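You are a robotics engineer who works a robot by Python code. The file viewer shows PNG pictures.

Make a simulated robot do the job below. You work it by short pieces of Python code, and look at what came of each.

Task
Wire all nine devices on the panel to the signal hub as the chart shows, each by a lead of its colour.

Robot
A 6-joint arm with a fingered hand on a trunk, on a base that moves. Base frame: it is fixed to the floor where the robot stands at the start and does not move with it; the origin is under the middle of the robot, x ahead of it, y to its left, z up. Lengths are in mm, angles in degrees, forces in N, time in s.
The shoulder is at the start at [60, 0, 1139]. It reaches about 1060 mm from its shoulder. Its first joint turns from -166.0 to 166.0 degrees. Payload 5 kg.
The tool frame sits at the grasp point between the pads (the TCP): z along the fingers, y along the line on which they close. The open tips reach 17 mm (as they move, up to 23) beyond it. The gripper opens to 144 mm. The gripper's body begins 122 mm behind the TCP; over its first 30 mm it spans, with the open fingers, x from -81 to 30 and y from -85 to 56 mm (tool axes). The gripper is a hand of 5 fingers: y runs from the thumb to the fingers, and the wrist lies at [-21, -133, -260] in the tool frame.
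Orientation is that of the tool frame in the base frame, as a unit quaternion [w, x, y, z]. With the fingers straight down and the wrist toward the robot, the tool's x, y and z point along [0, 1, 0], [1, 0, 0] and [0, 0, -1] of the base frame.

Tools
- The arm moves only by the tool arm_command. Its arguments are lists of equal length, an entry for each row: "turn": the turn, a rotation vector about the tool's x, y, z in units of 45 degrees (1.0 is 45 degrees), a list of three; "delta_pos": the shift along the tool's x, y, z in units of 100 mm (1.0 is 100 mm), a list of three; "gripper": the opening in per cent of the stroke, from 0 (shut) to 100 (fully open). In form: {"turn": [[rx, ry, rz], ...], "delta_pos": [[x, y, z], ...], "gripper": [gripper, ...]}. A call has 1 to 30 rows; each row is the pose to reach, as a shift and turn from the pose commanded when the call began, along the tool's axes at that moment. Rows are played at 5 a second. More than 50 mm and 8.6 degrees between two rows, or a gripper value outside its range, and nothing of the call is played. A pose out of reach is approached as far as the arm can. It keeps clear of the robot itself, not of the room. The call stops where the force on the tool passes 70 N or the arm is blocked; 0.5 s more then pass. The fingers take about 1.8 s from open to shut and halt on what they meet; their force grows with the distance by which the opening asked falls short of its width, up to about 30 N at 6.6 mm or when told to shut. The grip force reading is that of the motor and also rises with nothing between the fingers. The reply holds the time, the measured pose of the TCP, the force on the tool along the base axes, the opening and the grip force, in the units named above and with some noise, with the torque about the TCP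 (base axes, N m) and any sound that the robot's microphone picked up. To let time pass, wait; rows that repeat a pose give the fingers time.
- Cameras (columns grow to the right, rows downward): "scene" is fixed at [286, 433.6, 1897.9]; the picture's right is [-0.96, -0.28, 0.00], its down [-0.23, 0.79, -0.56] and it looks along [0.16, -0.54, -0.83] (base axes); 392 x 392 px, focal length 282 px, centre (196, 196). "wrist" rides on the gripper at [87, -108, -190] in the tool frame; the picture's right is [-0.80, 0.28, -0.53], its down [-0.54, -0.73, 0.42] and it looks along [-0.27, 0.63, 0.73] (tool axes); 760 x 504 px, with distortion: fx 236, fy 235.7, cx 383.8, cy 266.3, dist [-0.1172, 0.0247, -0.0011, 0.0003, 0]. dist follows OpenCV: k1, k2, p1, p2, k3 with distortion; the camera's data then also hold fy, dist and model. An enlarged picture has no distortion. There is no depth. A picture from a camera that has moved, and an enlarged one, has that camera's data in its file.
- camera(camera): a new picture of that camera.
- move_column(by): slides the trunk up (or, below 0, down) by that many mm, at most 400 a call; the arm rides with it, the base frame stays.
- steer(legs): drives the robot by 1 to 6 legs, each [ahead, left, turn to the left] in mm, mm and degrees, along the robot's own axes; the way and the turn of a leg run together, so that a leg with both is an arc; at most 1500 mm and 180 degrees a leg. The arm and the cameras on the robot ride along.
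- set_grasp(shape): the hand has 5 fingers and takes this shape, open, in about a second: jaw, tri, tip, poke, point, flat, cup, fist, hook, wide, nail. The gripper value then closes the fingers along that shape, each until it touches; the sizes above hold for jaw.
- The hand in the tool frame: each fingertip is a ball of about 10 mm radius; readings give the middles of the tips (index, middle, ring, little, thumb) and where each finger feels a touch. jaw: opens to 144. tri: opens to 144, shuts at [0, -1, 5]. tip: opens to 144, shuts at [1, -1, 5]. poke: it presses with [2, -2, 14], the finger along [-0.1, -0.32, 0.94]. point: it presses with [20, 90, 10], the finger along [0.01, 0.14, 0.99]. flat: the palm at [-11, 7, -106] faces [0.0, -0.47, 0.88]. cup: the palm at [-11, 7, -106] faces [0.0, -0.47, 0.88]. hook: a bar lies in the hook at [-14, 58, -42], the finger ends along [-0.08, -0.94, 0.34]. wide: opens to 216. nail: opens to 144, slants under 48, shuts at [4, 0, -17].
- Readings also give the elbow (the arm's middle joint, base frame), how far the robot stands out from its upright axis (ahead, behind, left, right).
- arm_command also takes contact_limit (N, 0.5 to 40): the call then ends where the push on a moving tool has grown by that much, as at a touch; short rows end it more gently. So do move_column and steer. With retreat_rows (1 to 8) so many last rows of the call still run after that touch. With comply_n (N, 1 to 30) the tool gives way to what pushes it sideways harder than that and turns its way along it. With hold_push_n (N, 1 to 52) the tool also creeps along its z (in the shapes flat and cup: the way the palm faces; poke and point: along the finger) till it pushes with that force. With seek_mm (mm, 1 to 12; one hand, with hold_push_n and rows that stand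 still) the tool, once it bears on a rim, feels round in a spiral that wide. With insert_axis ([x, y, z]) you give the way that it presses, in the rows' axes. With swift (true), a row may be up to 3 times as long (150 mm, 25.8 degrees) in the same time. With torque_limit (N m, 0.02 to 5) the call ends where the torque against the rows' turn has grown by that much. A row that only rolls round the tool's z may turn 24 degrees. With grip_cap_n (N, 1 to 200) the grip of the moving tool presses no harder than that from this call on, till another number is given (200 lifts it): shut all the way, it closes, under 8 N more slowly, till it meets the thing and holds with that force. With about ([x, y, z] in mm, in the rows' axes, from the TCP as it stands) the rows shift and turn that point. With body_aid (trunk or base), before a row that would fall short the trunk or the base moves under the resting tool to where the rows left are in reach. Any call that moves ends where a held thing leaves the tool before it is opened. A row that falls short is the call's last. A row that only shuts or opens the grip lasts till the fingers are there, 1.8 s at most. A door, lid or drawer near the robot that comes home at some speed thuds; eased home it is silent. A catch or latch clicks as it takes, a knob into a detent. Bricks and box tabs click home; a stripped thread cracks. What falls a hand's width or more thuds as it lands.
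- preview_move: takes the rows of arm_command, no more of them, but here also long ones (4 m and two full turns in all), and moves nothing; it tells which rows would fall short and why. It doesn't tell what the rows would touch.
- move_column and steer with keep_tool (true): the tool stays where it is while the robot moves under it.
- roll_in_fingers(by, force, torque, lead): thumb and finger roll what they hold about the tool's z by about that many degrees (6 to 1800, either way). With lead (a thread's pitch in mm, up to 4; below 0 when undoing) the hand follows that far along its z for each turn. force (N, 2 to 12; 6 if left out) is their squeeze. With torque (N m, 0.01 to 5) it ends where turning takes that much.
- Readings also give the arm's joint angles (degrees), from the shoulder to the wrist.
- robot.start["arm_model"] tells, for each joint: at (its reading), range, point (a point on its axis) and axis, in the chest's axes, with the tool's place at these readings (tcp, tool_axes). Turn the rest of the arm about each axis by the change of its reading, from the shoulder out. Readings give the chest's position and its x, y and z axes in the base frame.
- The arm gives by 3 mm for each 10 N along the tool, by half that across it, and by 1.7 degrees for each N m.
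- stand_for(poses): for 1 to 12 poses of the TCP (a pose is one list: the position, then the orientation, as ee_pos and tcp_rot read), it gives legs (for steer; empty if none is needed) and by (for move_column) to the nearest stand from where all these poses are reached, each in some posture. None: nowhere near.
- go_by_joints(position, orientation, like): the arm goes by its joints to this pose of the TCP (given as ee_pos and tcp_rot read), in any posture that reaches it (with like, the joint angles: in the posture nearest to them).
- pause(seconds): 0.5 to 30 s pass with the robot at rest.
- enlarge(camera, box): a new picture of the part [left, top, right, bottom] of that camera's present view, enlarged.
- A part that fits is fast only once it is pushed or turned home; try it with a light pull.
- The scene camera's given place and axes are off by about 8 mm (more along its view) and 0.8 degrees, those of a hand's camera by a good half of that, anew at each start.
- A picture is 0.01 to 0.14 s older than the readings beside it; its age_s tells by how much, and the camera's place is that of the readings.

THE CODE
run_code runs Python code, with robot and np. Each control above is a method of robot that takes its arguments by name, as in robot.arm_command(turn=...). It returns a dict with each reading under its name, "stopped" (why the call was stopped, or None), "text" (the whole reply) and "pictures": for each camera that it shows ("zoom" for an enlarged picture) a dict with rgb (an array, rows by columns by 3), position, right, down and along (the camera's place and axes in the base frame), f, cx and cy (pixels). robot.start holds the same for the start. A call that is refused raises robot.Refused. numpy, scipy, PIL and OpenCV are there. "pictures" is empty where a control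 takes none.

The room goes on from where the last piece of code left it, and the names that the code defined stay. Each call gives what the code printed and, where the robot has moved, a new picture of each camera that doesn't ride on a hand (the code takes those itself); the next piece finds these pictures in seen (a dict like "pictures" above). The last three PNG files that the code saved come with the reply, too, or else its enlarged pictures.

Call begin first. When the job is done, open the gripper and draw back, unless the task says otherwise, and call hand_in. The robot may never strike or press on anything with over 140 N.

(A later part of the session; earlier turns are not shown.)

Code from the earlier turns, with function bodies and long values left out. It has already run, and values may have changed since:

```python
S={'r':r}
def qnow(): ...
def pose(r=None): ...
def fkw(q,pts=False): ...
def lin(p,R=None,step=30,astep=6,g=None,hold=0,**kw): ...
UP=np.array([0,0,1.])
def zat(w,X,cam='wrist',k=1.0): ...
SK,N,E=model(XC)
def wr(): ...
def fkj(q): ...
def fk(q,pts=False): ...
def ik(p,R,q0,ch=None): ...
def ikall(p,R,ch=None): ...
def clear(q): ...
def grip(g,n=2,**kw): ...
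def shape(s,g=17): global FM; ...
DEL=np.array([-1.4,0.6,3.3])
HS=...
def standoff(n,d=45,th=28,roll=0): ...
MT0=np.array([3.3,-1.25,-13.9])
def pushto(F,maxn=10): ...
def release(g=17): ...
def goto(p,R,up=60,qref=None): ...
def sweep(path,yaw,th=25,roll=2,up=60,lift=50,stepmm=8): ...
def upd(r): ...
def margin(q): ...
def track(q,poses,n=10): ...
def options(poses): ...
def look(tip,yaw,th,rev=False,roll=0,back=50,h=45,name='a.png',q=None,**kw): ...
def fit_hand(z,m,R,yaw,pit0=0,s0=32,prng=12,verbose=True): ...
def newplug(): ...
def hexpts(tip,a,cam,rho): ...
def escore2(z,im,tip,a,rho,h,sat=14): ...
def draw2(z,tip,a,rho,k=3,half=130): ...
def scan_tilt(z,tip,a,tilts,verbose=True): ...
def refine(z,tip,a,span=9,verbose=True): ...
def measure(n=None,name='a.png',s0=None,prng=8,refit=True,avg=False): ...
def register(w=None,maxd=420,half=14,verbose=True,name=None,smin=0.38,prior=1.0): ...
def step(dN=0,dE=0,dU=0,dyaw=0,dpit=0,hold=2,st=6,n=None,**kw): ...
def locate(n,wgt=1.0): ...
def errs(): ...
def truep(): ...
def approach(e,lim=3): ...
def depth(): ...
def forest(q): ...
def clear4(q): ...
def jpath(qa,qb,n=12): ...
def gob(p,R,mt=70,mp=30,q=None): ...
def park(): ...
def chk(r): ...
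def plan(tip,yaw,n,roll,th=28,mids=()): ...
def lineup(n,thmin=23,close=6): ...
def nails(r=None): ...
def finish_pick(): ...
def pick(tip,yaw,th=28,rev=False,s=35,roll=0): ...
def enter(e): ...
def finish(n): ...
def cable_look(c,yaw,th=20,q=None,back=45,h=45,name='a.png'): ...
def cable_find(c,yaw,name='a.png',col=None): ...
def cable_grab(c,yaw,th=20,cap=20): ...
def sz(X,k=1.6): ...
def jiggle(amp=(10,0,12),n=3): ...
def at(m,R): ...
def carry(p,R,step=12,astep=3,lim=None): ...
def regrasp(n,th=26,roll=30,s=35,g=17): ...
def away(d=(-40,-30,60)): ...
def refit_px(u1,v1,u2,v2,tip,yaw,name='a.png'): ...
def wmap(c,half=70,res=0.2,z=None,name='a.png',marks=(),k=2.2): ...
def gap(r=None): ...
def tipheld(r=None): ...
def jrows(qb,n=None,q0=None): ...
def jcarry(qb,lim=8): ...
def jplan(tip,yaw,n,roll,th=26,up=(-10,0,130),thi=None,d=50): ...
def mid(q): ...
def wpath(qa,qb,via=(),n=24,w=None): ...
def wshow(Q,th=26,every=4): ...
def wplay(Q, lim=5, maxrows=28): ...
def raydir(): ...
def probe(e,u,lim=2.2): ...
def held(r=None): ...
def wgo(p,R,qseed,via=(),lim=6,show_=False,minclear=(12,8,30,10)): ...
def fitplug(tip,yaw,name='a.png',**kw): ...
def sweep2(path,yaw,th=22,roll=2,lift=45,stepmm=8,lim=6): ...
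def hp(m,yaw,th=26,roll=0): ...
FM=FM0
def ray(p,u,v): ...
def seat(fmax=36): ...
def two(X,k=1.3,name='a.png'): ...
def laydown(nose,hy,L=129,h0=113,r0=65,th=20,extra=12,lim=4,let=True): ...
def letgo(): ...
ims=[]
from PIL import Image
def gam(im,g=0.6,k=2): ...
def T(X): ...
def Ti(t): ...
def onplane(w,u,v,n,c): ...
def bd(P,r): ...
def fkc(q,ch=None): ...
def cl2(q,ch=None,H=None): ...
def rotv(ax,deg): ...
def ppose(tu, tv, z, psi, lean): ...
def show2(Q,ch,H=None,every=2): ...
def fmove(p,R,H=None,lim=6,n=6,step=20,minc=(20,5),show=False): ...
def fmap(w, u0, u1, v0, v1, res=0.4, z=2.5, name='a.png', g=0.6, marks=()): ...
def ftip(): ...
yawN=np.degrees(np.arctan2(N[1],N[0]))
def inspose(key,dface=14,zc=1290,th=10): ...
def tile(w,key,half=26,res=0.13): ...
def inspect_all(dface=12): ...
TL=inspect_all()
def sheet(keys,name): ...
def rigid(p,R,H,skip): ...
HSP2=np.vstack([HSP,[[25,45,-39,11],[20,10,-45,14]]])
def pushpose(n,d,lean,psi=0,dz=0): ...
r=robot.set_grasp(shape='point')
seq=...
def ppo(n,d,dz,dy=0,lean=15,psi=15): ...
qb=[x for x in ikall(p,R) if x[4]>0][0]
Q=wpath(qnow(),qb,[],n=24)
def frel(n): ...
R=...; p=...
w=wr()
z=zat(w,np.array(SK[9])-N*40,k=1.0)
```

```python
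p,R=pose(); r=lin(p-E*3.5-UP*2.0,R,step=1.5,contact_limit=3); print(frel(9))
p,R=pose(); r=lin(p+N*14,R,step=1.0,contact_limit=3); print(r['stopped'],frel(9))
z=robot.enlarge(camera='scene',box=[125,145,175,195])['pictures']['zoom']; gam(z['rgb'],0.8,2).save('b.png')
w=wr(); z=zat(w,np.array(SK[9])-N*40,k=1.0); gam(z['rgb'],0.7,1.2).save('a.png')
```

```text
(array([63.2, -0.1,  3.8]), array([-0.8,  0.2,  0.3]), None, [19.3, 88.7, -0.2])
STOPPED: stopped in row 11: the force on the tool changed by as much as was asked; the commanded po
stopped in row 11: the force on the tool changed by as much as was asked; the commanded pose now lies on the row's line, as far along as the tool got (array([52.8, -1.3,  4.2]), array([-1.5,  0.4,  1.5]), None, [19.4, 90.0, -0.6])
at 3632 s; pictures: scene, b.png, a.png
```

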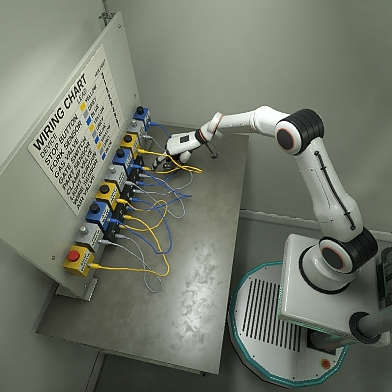

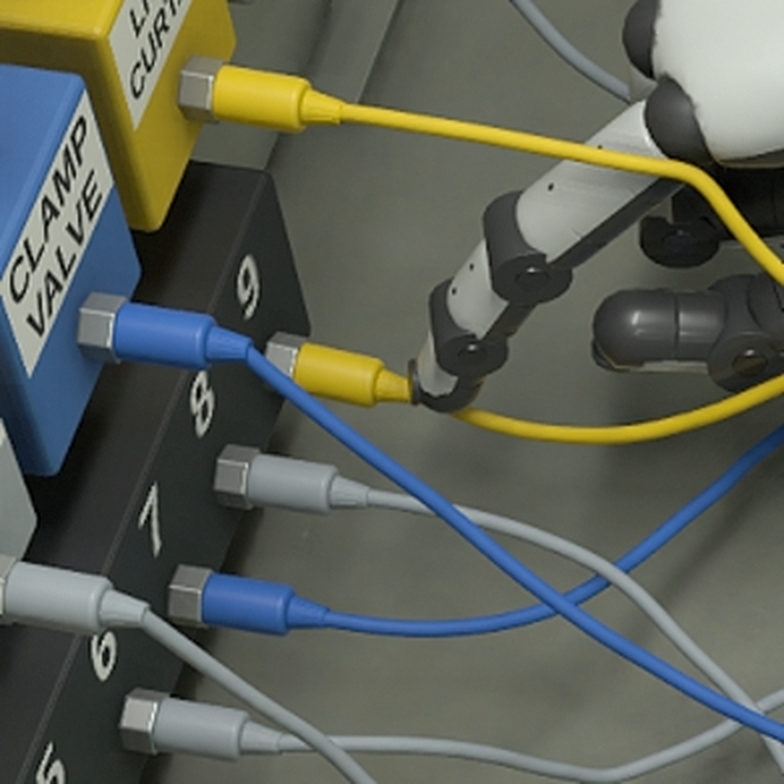

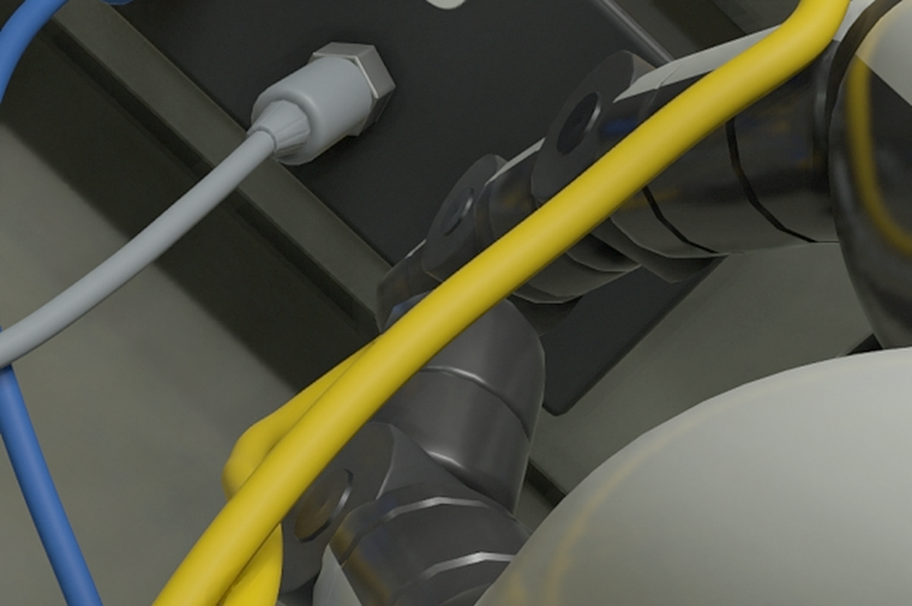

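```python
def fpush(n,F=13,lat=8,maxn=14,st=0.9):
    p0,R0=pose(); 
    for i in range(1,maxn+1):
        lin(p0+N*st*i,R0,step=1.0,hold=1)
        a,f,t,ft=frel(n); print(i,a,f,t[0] if t else None,ft)
        if -f[0]>=F or np.hypot(f[1],f[2])>lat: break
    return p0,R0
p0,R0=fpush(9)
z=robot.enlarge(camera='scene',box=[125,145,175,195])['pictures']['zoom']; gam(z['rgb'],0.8,2).save('b.png')
lin(p0-N*8,R0,step=2); print(frel(9))
```

```text
1 [52.9 -1.4  3.3] [-0.6  1.   2.1] [17.1, 98.3, 7.1] [20.4, 89.5, 0.1]
2 [54.  -2.4  3.6] [-2.1  0.4  2.2] [16.3, 97.1, 7.7] [20.9, 88.1, 0.3]
3 [51.  -0.6  3.9] [-3.6  1.2  2.5] [15.6, 97.4, 7.3] [19.5, 89.5, -1.0]
4 [51.2 -1.6  4. ] [-3.6  1.6  3.2] [16.4, 97.8, 8.4] [20.1, 88.7, -0.4]
5 [47.3 -0.5  3.9] [-3.5  0.4  3.6] [16.1, 96.5, 8.8] [18.3, 89.3, 0.6]
6 [47.3 -0.4  3.9] [-3.4  0.5  3.2] [15.6, 96.7, 7.6] [18.3, 89.3, 0.6]
7 [48.1 -1.1  4.1] [-4.4  0.4  4.1] [17.2, 94.6, 7.9] [19.9, 88.8, -0.3]
8 [45.4 -0.9  4.8] [-4.6  0.4  5.2] [15.4, 96.9, 7.1] [18.6, 89.9, -1.1]
9 [46.1 -0.7  3.9] [-3.6  0.9  5.2] [16.0, 95.0, 8.0] [18.4, 89.0, 0.1]
10 [43.9 -0.8  2.8] [-5.  -0.1  6.4] [16.3, 96.4, 7.9] [20.2, 89.2, 0.1]
11 [45.5 -2.7  2.3] [-6.2  0.2  7. ] [14.9, 96.9, 9.0] [19.2, 87.7, -0.4]
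12 [44.5 -1.2  2.8] [-8.7 -0.4  6.4] [14.4, 97.0, 8.5] [19.7, 88.7, 0.2]
13 [45.2  0.7  2.4] [-12.7  -1.1   6. ] [15.5, 96.0, 8.3] [18.6, 86.8, -0.2]
14 [44.6 -1.5  4.1] [-16.8   0.4   5.3] [15.3, 95.6, 7.8] [19.4, 88.2, -0.3]
(array([55.4,  0.2,  0.4]), array([ 2.2, -0.8,  2.3]), None, [19.0, 87.7, -0.4])
at 3656 s; pictures: scene, b.png
```

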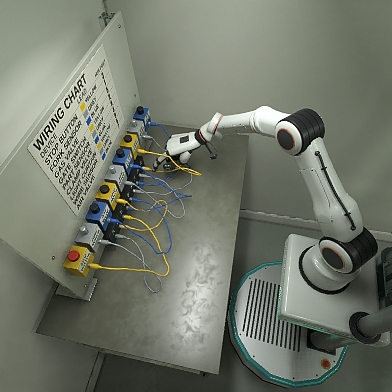

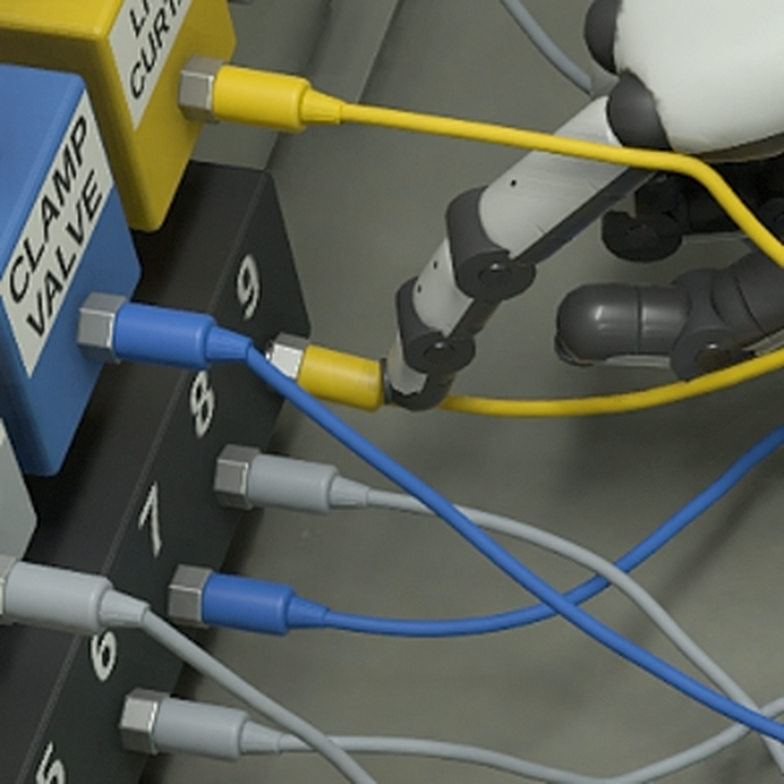

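```python
p,R=pose(); lin(p+UP*14+E*3,R,step=2,contact_limit=3); print(frel(9))
p,R=ppo(9,75,30,26); carry(p,R,step=4,lim=2.2)
z=robot.enlarge(camera='scene',box=[125,145,175,195])['pictures']['zoom']; gam(z['rgb'],0.8,2).save('b.png')
w=wr(); z=zat(w,np.array(SK[9])-N*20,k=1.0); gam(z['rgb'],0.7,1.2).save('a.png')
```

```text
(array([56.4,  3.8, 13.3]), array([ 0.2, -0.1,  0.1]), None, [18.6, 87.8, 0.6])
at 3662 s; pictures: scene, b.png, a.png
```

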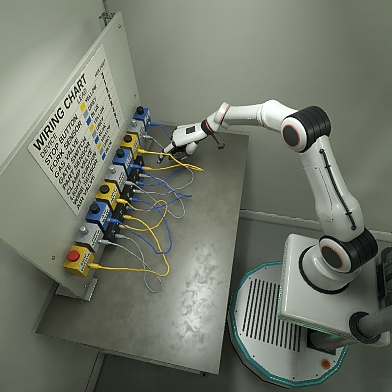

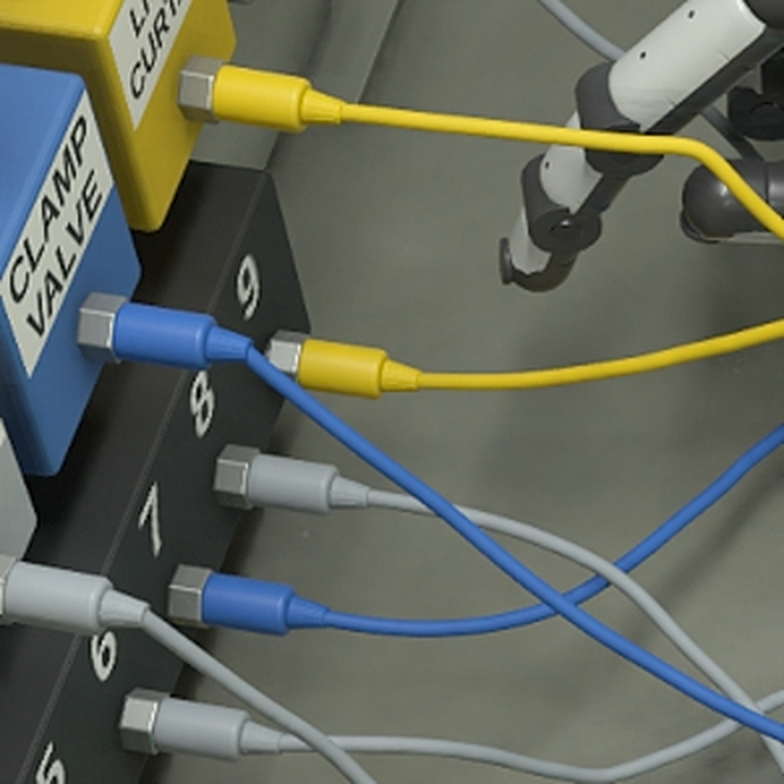

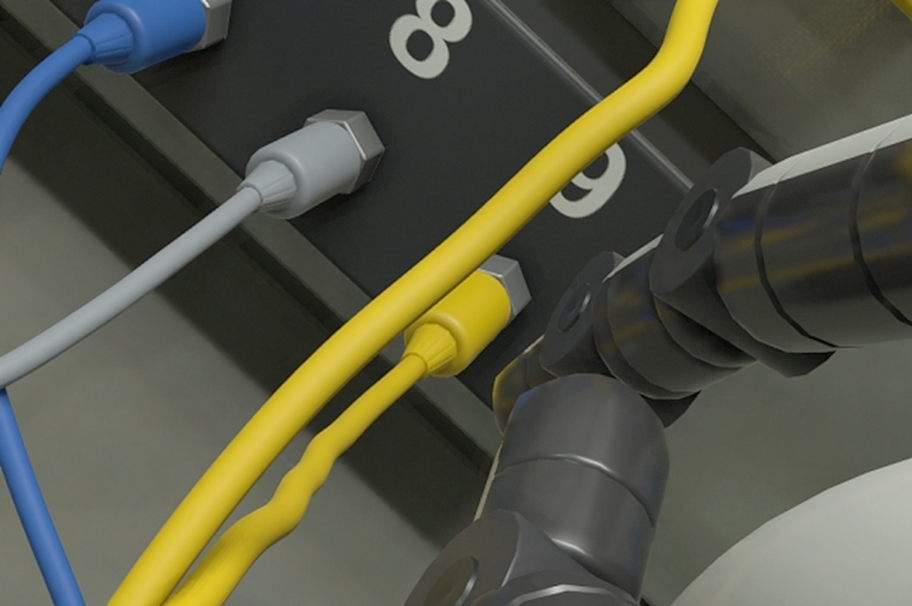

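```python
p,R=ppo(9,100,80,30); carry(p,R,step=6,lim=2.2)
p,R=ppo(9,130,230,30); carry(p,R,step=10,lim=2.5)
shape('nail',17)
p,R=inspose('clamp',12)
qb=[x for x in ikall(p+[-80,0,60],R) if x[4]>0][0]
Q=wpath(qnow(),qb,[],n=24); wshow(Q,every=8); wplay(Q,lim=5)
carry(p,R,step=15); robot.pause(seconds=0.5)
w=wr(); old9=TL[9]
ims=[old9,tile(w,9),tile(w,8),tile(w,'light')]
Image.fromarray(np.hstack(ims)).save('a.png')
```

```text
[  48   26   81   35   73 -111] [ 537 -360 1154] yaw 114 pitch -27 roll -28 (264, 211, 106, 148) 61
[ 42  34  63   7  82 -56] [ 561 -340 1158] yaw 92 pitch -4 roll -11 (284, 179, 154, 136) 61
[ 33  37  55 -21  90  -1] [ 584 -319 1161] yaw 52 pitch -6 roll 7 (289, 162, 218, 128) 53
[ 22  35  56 -49  99  54] [ 607 -299 1165] yaw 4 pitch -15 roll 0 (294, 124, 286, 126) 54
min [264 124 106 126] 52.556562917764836
Traceback (most recent call last):
  File "code361", line 6, in <module>
    Q=wpath(qnow(),qb,[],n=24); wshow(Q,every=8); wplay(Q,lim=5)
                                                  ~~~~~^^^^^^^^^
  File "code136", line 30, in wplay
    if np.abs(qnow()-ch[-1]).max()>12: raise Halt(f'posture off {qnow()} {ch[-1]}')
                                       ^^^^^^^^^^^^^^^^^^^^^^^^^^^^^^^^^^^^^^^^^^^^
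Halt: posture off [ 33.   28.5  70.3 -14.8  66.9   0.5] [ 35.6   36.44  55.97 -13.97  87.92 -14.67]
at 3681 s; pictures: scene
```

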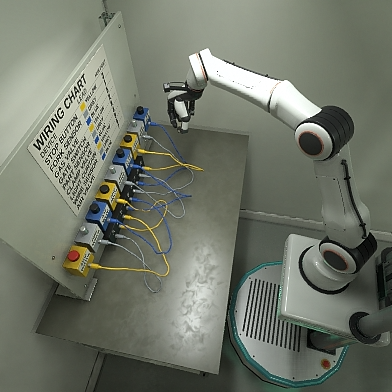

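```python
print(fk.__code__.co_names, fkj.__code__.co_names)
print(fkw(qnow())[0],pose()[0]); print(np.round(fkw(qnow())[1],2)); print(np.round(pose()[1],2))
```

```text
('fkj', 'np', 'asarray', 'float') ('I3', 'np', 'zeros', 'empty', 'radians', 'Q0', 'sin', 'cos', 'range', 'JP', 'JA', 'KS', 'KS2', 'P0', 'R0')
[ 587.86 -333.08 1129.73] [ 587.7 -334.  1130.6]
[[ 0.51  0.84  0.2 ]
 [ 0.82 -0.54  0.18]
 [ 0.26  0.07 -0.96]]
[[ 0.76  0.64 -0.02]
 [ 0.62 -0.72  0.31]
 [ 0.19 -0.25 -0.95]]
at 3681 s; pictures: none, as the robot has not moved
```

```python
R0=np.array(robot.start['arm_model']['tool_axes']).T
print(np.abs(fkw(qnow())[1]-pose()[1]).max(), fkw(qnow())[0]-pose()[0])
p,R=inspose('clamp',12)
qb=[x for x in ikall(p+[-80,0,60],R) if x[4]>0][0]
Q=wpath(qnow(),qb,[],n=16); wshow(Q,every=8); wplay(Q,lim=5)
carry(p,R,step=15); robot.pause(seconds=0.5)
w=wr(); old9=TL[9]
ims=[old9,tile(w,9),tile(w,8),tile(w,'light')]
Image.fromarray(np.hstack(ims)).save('a.png')
```

```text
0.0028363543284394277 [ 0.16  0.92 -0.87]
[ 33  28  70 -15  67   0] [ 591 -336 1146] yaw 45 pitch -14 roll 14 (272, 144, 206, 109) 68
[ 25  25  74 -35  68  33] [ 599 -317 1156] yaw 24 pitch -18 roll 10 (282, 147, 250, 119) 72
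[ 17  22  80 -55  69  66] [ 607 -299 1165] yaw 4 pitch -15 roll 0 (294, 124, 286, 126) 67
min [272 124 206 109] 67.06455299000297
q [ 17.2  22.2  80.3 -55.5  68.9  66.5]
at 3687 s; pictures: scene, a.png
```

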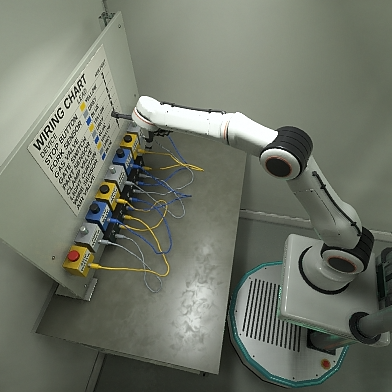

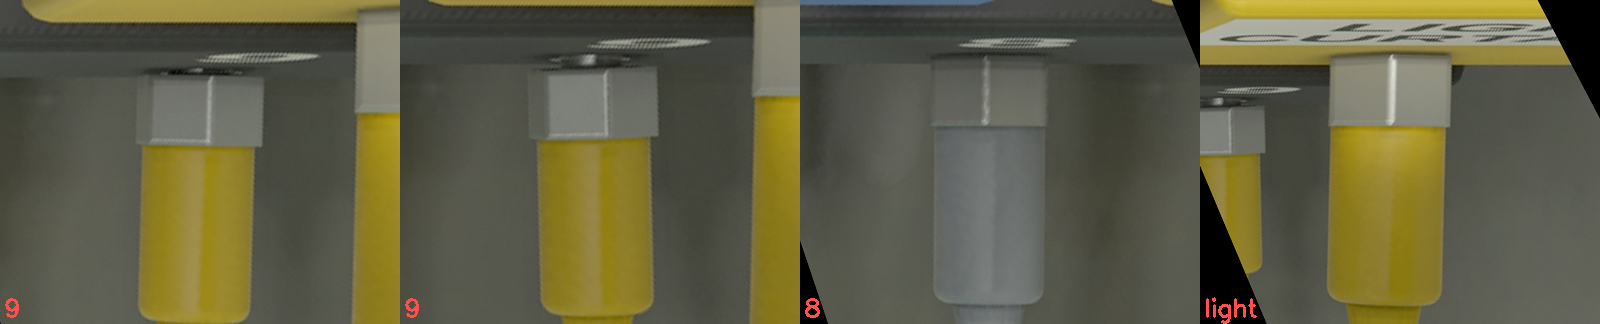

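```python
HD=np.vstack([HS,[[15,10,-130,22],[12,-25,-120,28],[0,-30,-170,35],[12,50,-85,16],[8,-57,-58,16],[5,-35,-22,12],[-10,-90,-215,42]]])
sL=np.array(SK['light'],float)
for th in (26,32,38,44):
    for roll in (28,34,40,46):
        p,R=hp(np.array(SK[9],float)-N*25,yawN,th,roll); qs=ikall(p,R)
        P=p+HD[:,:3]@R.T; d=P-sL; rel_=np.stack([-d@N,d@E,d[:,2]],1)
        # how far left LIGHT's strand must go
        need=[]
        for dd,dz in ((60,-3),(90,-8),(130,-15),(170,-50)):
            r2=(HD[:,3]+3)**2-(rel_[:,0]-dd)**2-(rel_[:,2]-dz)**2
            need.append(int((rel_[r2>0,1]-np.sqrt(r2[r2>0])).min()) if (r2>0).any() else None)
        print(th,roll,rigid(p,R,HD,9),need,[(int(margin(q)),clear(q)) for q in qs][:1])
print(SK[9],SK['light'],SK['wire'],DEL,MT0)
```

```text
26 28 (3, 'light', 6) [-29, 15, -6, None] [(67, (52, 14, 274))]
26 34 (-2, 'light', 6) [-22, 25, 4, None] [(62, (47, 14, 269))]
26 40 (-3, 'light', 6) [-14, 34, 14, None] [(58, (43, 13, 265))]
26 46 (-1, 'light', 6) [-4, 44, 23, None] [(53, (39, 13, 253))]
32 28 (6, 8, 19) [-28, 4, -14, None] [(71, (45, 14, 276))]
32 34 (4, 'light', 6) [-23, 15, -2, None] [(69, (42, 14, 271))]
32 40 (2, 'light', 6) [-15, 29, 7, None] [(66, (39, 14, 267))]
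32 46 (3, 'light', 6) [-5, 42, 17, None] [(62, (35, 14, 263))]
38 28 (5, 8, 19) [None, 0, -10, None] [(65, (38, 14, 278))]
38 34 (9, 8, 19) [-15, 10, 0, None] [(68, (35, 14, 273))]
38 40 (8, 'light', 6) [-11, 23, 10, None] [(69, (32, 14, 270))]
38 46 (8, 'light', 6) [-2, 41, 21, None] [(67, (30, 14, 267))]
44 28 (5, 8, 19) [None, 0, -8, -29] [(60, (31, 14, 280))]
44 34 (9, 8, 19) [None, 12, 2, -19] [(63, (28, 14, 276))]
44 40 (12, 8, 19) [None, 26, 12, -10] [(66, (26, 14, 273))]
44 46 (14, 'light', 6) [None, None, 23, -2] [(69, (24, 14, 271))]
[ 749.89 -271.53  930.24] [ 749.48 -267.57 1045.22] [ 755.83 -349.31 1045.22] [-1.4  0.6  3.3] [  3.3   -1.25 -13.9 ]
at 3687 s; pictures: none, as the robot has not moved
```

```python
pg,Rg=standoff(9,-8.3,38,36)
print(pg,rigid(pg,Rg,HD,9))
seq=[(pg-N*90+E*25+UP*190,Rg),(pg-N*70+E*30+UP*70,Rg),(pg-N*30+E*22+UP*25,Rg),(pg-Rg[:,2]*20,Rg)]
p,R=pose(); carry(p+[-80,0,50],R,step=15)
q=qnow()
for p,R in seq:
    q,err=ik(p,R,q); print(np.round(p),np.round(q),round(err,2),rigid(p,R,HD,9),clear(q))
carry(*seq[0],step=12,lim=4)
carry(*seq[1],step=8,lim=2.2)
w=wr(); gam(w['rgb'],0.8,1.4).save('a.png')
z=robot.enlarge(camera='scene',box=[115,115,225,225])['pictures']['zoom']; gam(z['rgb'],0.8,2).save('b.png')
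```

```text
[ 729.35 -267.53  921.88] (8, 'light', 6)
[ 642. -299. 1112.] [33. 25. 84.  4. 51. 52.] 0.01 (92, 'wire', 2) (228, 107, 244)
[ 662. -303.  992.] [32. 35. 87. 13. 37. 50.] 0.0 (43, 'light', 5) (108, 87, 239)
[ 701. -292.  947.] [30. 42. 81. 13. 34. 54.] 0.0 (25, 'light', 18) (63, 47, 247)
[ 718. -278.  935.] [28. 45. 79. 12. 33. 57.] 0.0 (11, 'light', 6) (51, 29, 259)
at 3698 s; pictures: scene, a.png, b.png
```

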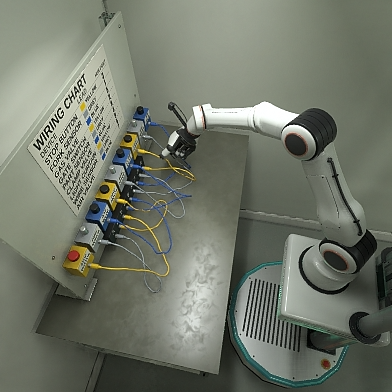

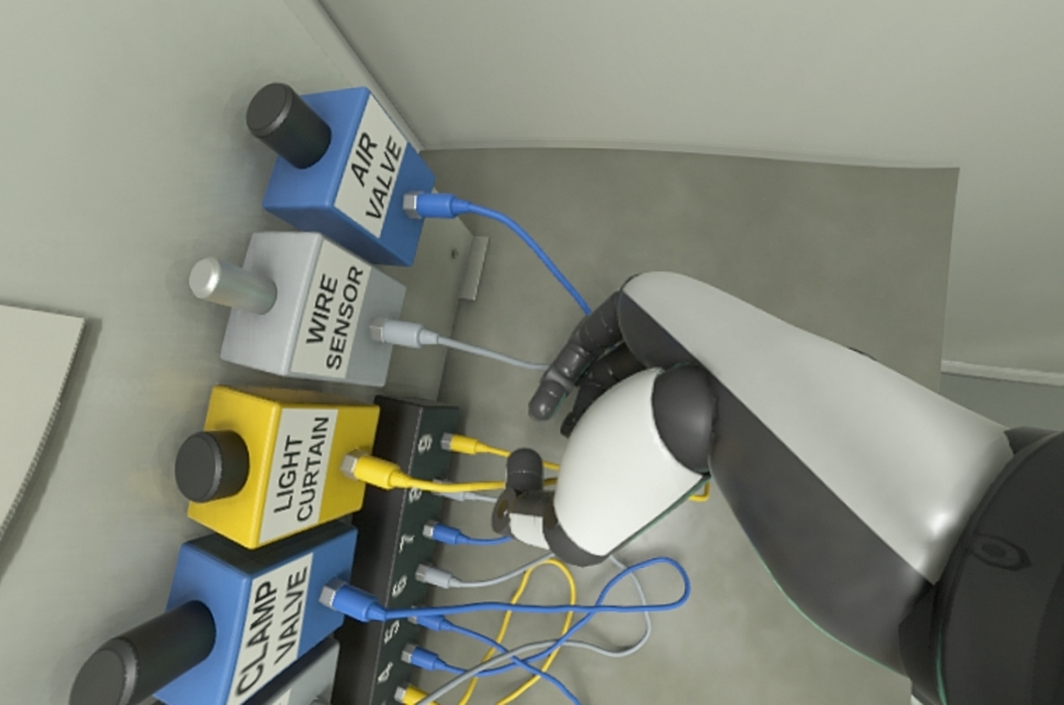

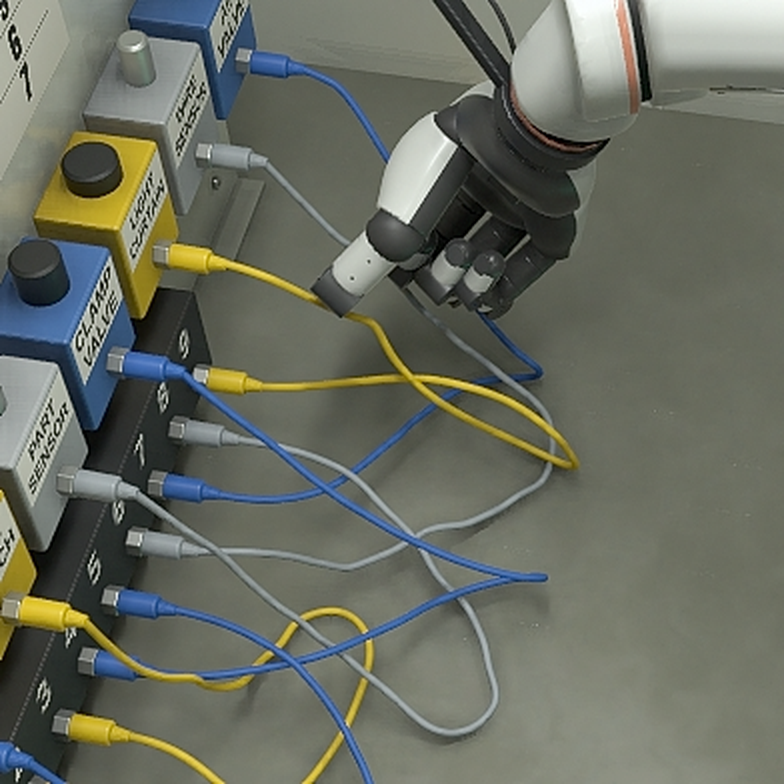

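```python
carry(pg-N*85+E*72+UP*75,Rg,step=5,lim=2.2)
z1_=robot.enlarge(camera='scene',box=[115,115,225,225])['pictures']['zoom']; gam(z1_['rgb'],0.8,2).save('a.png')
carry(pg-N*75+E*65+UP*22,Rg,step=5,lim=2.2)
z=robot.enlarge(camera='scene',box=[115,115,225,225])['pictures']['zoom']; gam(z['rgb'],0.8,2).save('b.png')
print(robot.pause(seconds=0.6)['mean force'])
```

```text
[-0.1, 0.02, 0.32]
at 3703 s; pictures: scene, a.png, b.png
```

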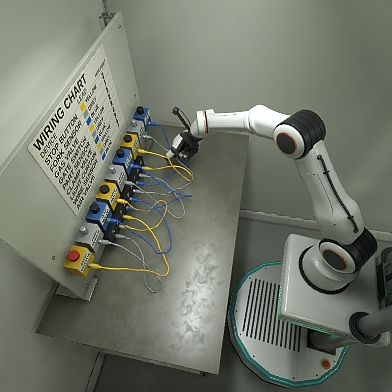

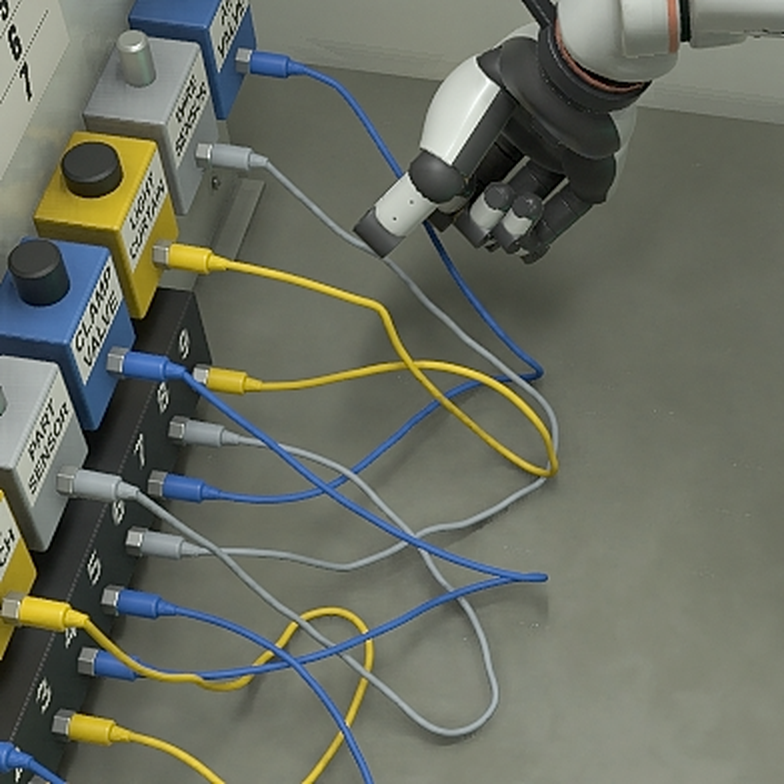

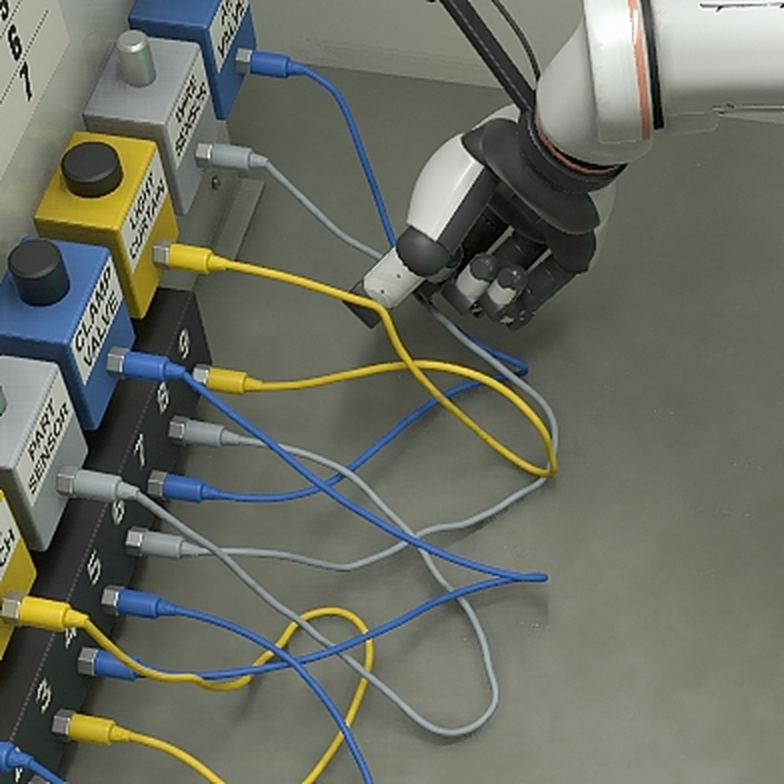

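```python
w=wr(); p,R=pose(); z=zat(w,p+R@FM,k=2.0); gam(z['rgb'],0.8,1.6).save('a.png')
```

```text
at 3703 s; pictures: a.png
```

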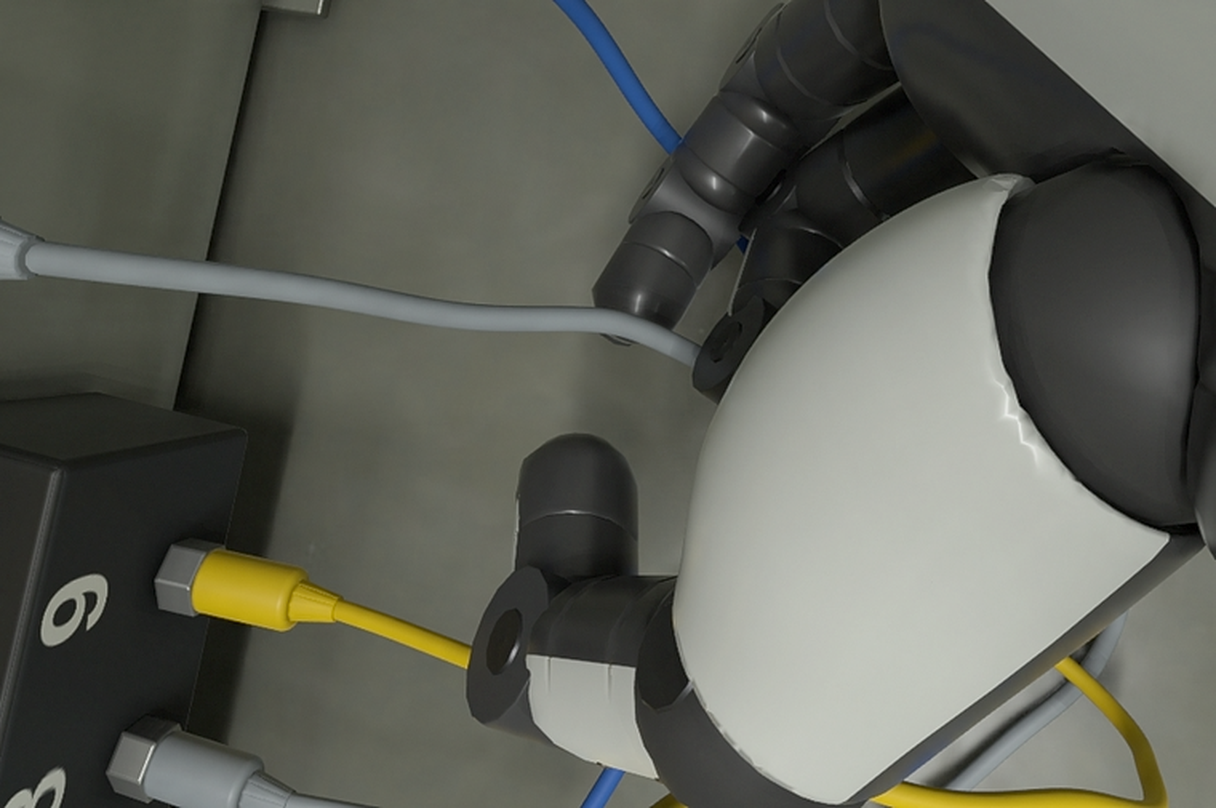

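```python
carry(pg-N*112+E*62+UP*32,Rg,step=5,lim=2.2)
w=wr(); p,R=pose(); z=zat(w,p+R@FM,k=2.0); gam(z['rgb'],0.8,1.2).save('c.png')
carry(pg-N*100+E*30+UP*22,Rg,step=5,lim=2.2)
w=wr(); p,R=pose(); z=zat(w,p+R@FM,k=2.0); gam(z['rgb'],0.8,1.2).save('a.png')
z=robot.enlarge(camera='scene',box=[115,115,225,225])['pictures']['zoom']; gam(z['rgb'],0.8,2).save('b.png')
```

```text
at 3707 s; pictures: scene, c.png, a.png, b.png
```

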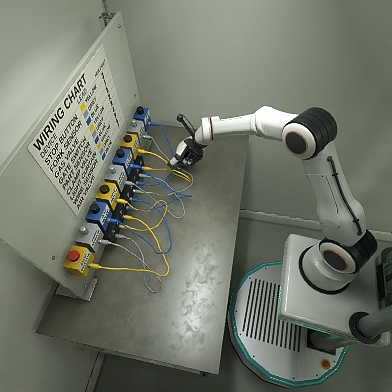

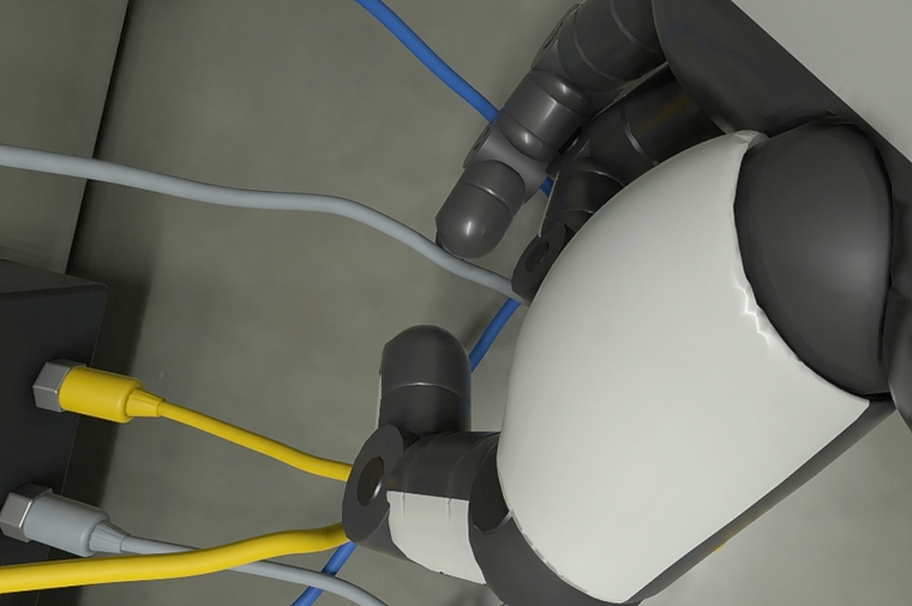

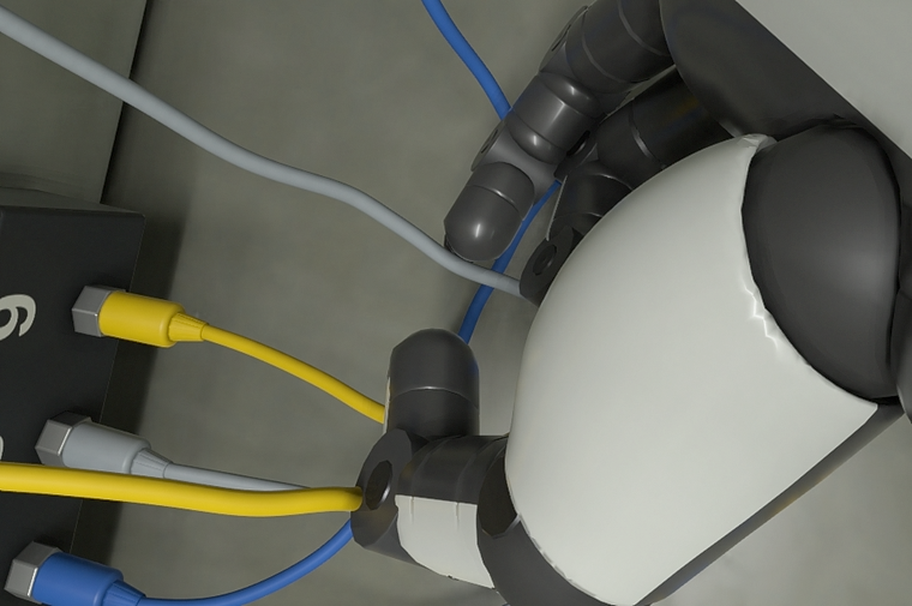

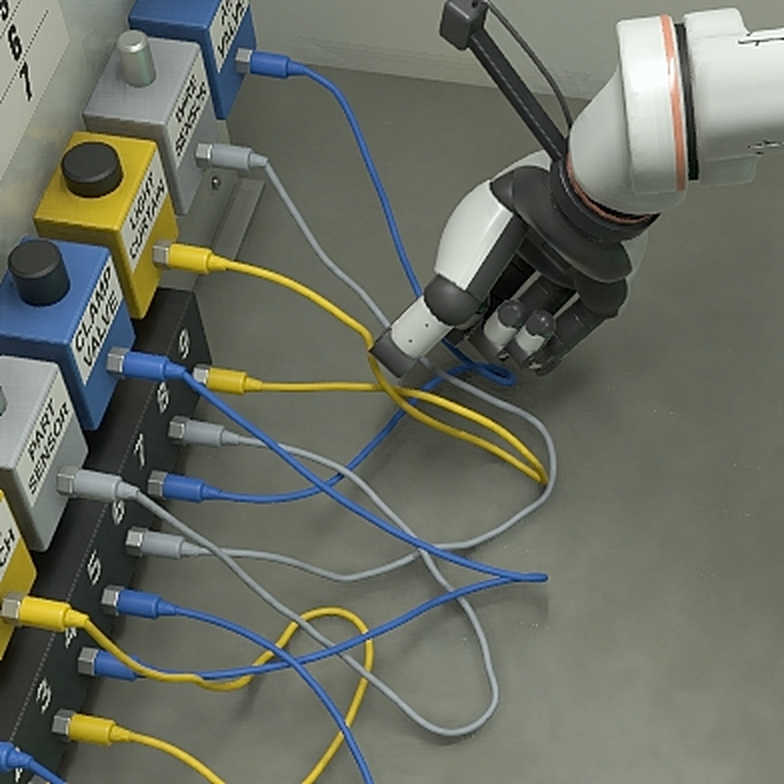

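```python
carry(pg-N*112+E*66+UP*32,Rg,step=5,lim=2.2)
carry(pg-N*125+E*66+UP*130,Rg,step=6,lim=2.2)
grip(0,n=4)
w=wr(); gam(w['rgb'],0.8,1.4).save('a.png')
z=robot.enlarge(camera='scene',box=[115,115,225,225])['pictures']['zoom']; gam(z['rgb'],0.8,2).save('b.png')
print(pose()[0],S['r']['gripper_width'])
```

```text
[ 608.  -342.1 1049.8] 0.0
at 3716 s; pictures: scene, a.png, b.png
```

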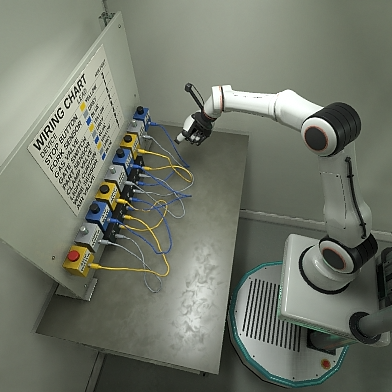

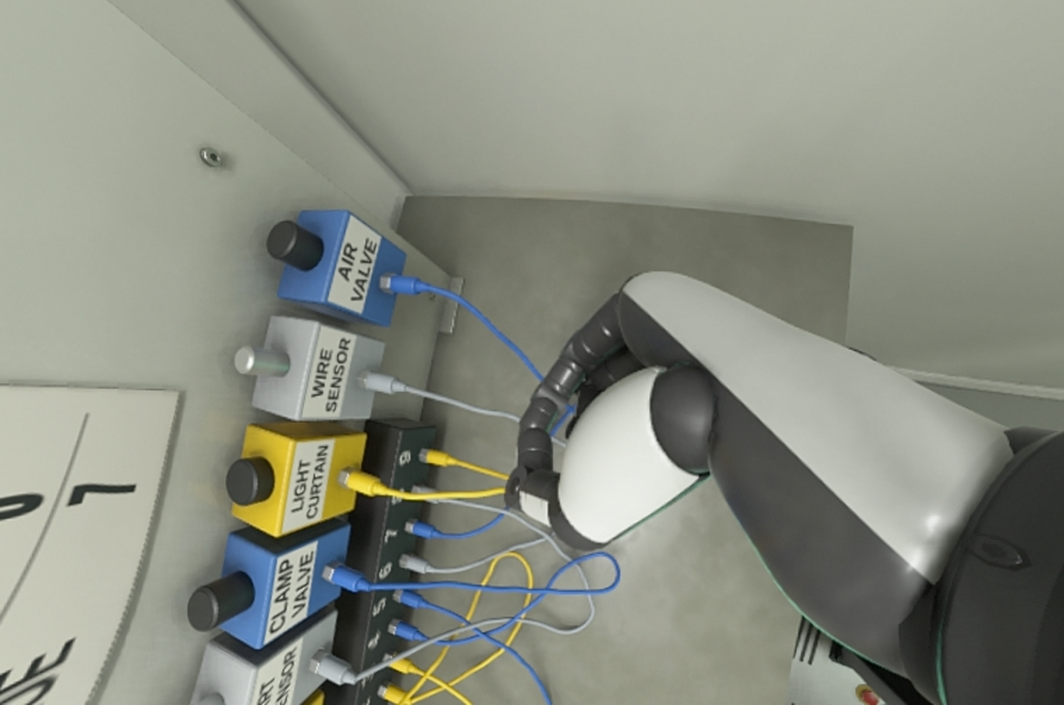

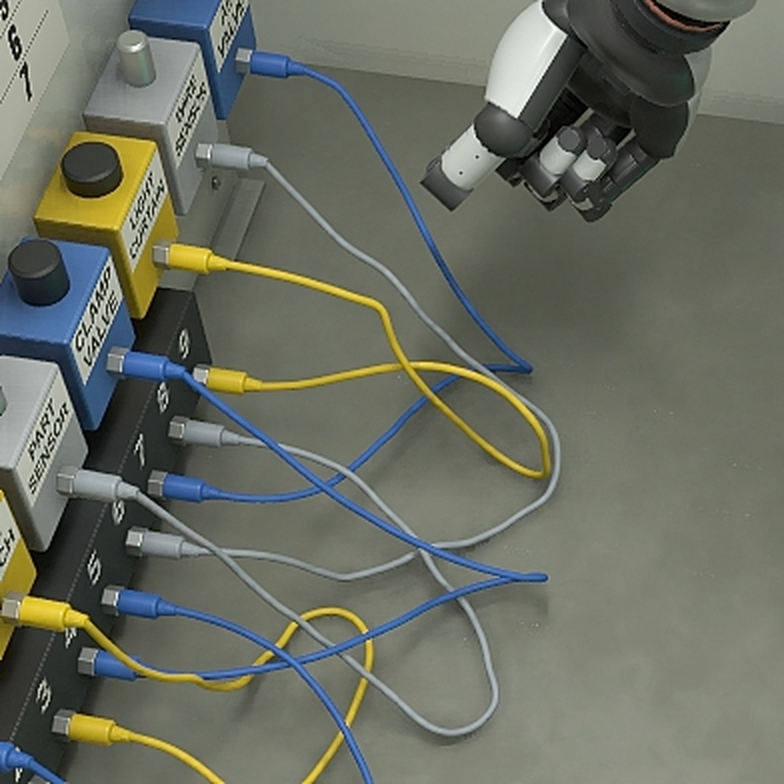

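```python
for d,dy,dz in [(62,50,130),(62,50,70),(58,48,24)]:
    p=pg-N*d+E*dy+UP*dz; print(rigid(p,Rg,HD,9)); carry(p,Rg,step=6,lim=2.2)
w=wr(); p,R=pose(); z=zat(w,p+R@FM,k=2.2); gam(z['rgb'],0.8,1.3).save('a.png')
z=robot.enlarge(camera='scene',box=[115,115,225,225])['pictures']['zoom']; gam(z['rgb'],0.8,2).save('b.png')
```

```text
(35, 'wire', 0)
(39, 'light', 5)
(54, 'light', 5)
at 3724 s; pictures: scene, a.png, b.png
```

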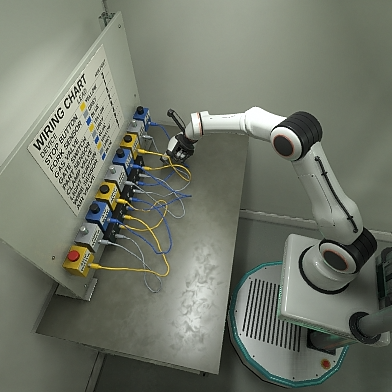

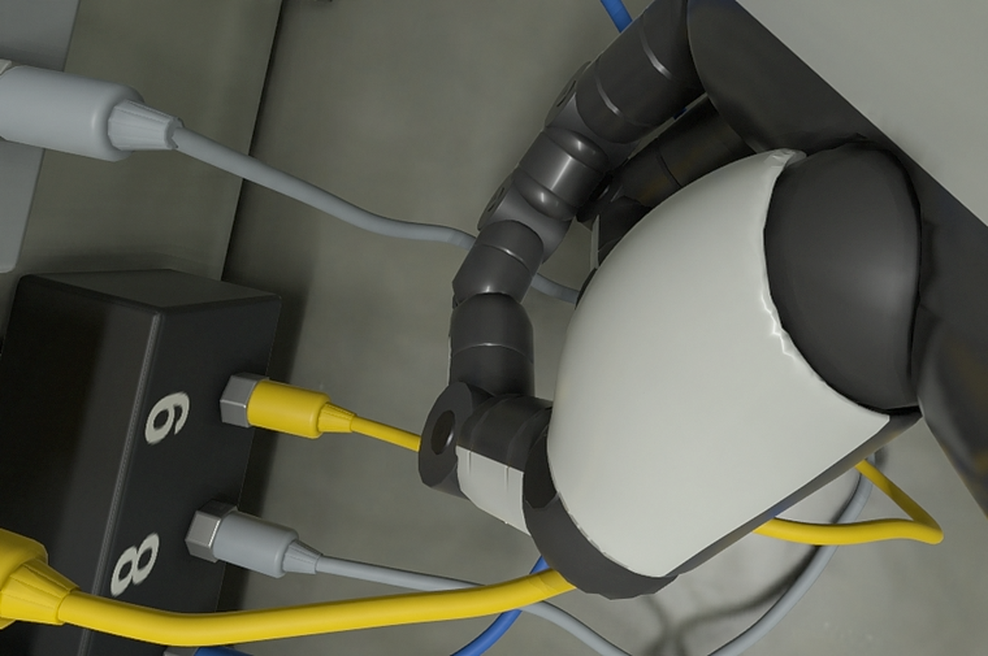

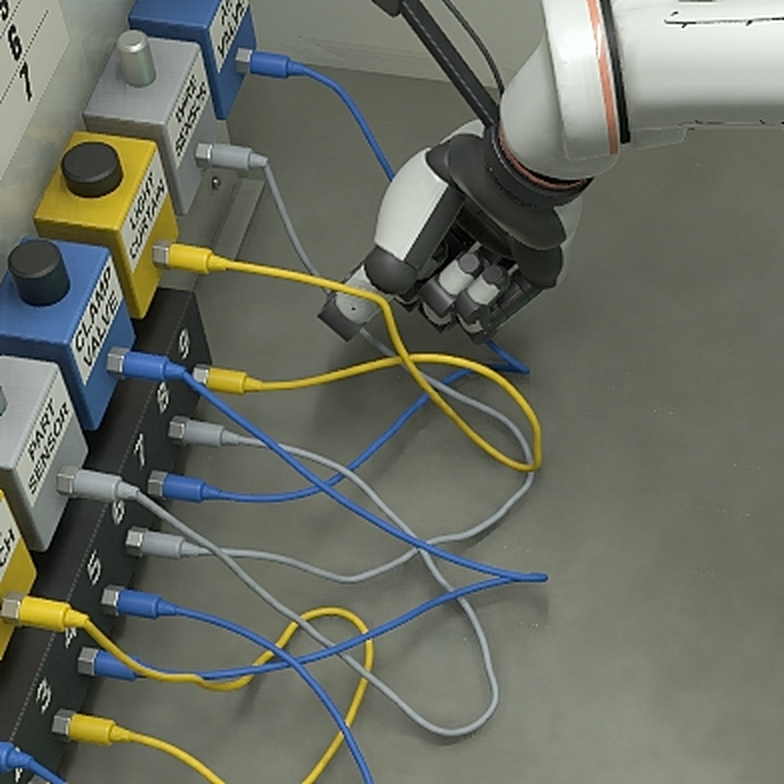

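```python
for d,dy,dz in [(55,10,24),(32,10,22)]:
    p=pg-N*d+E*dy+UP*dz; print(rigid(p,Rg,HD,9)); carry(p,Rg,step=4,lim=2.2)
print(robot.pause(seconds=0.6)['mean force'])
w=wr(); p,R=pose(); z=zat(w,p+R@FM,k=2.2); gam(z['rgb'],0.8,1.3).save('a.png')
z=robot.enlarge(camera='scene',box=[115,115,225,225])['pictures']['zoom']; gam(z['rgb'],0.8,2).save('b.png')
```

```text
(48, 'light', 18)
(28, 'light', 18)
[-0.5, 0.02, -0.03]
at 3729 s; pictures: scene, a.png, b.png
```

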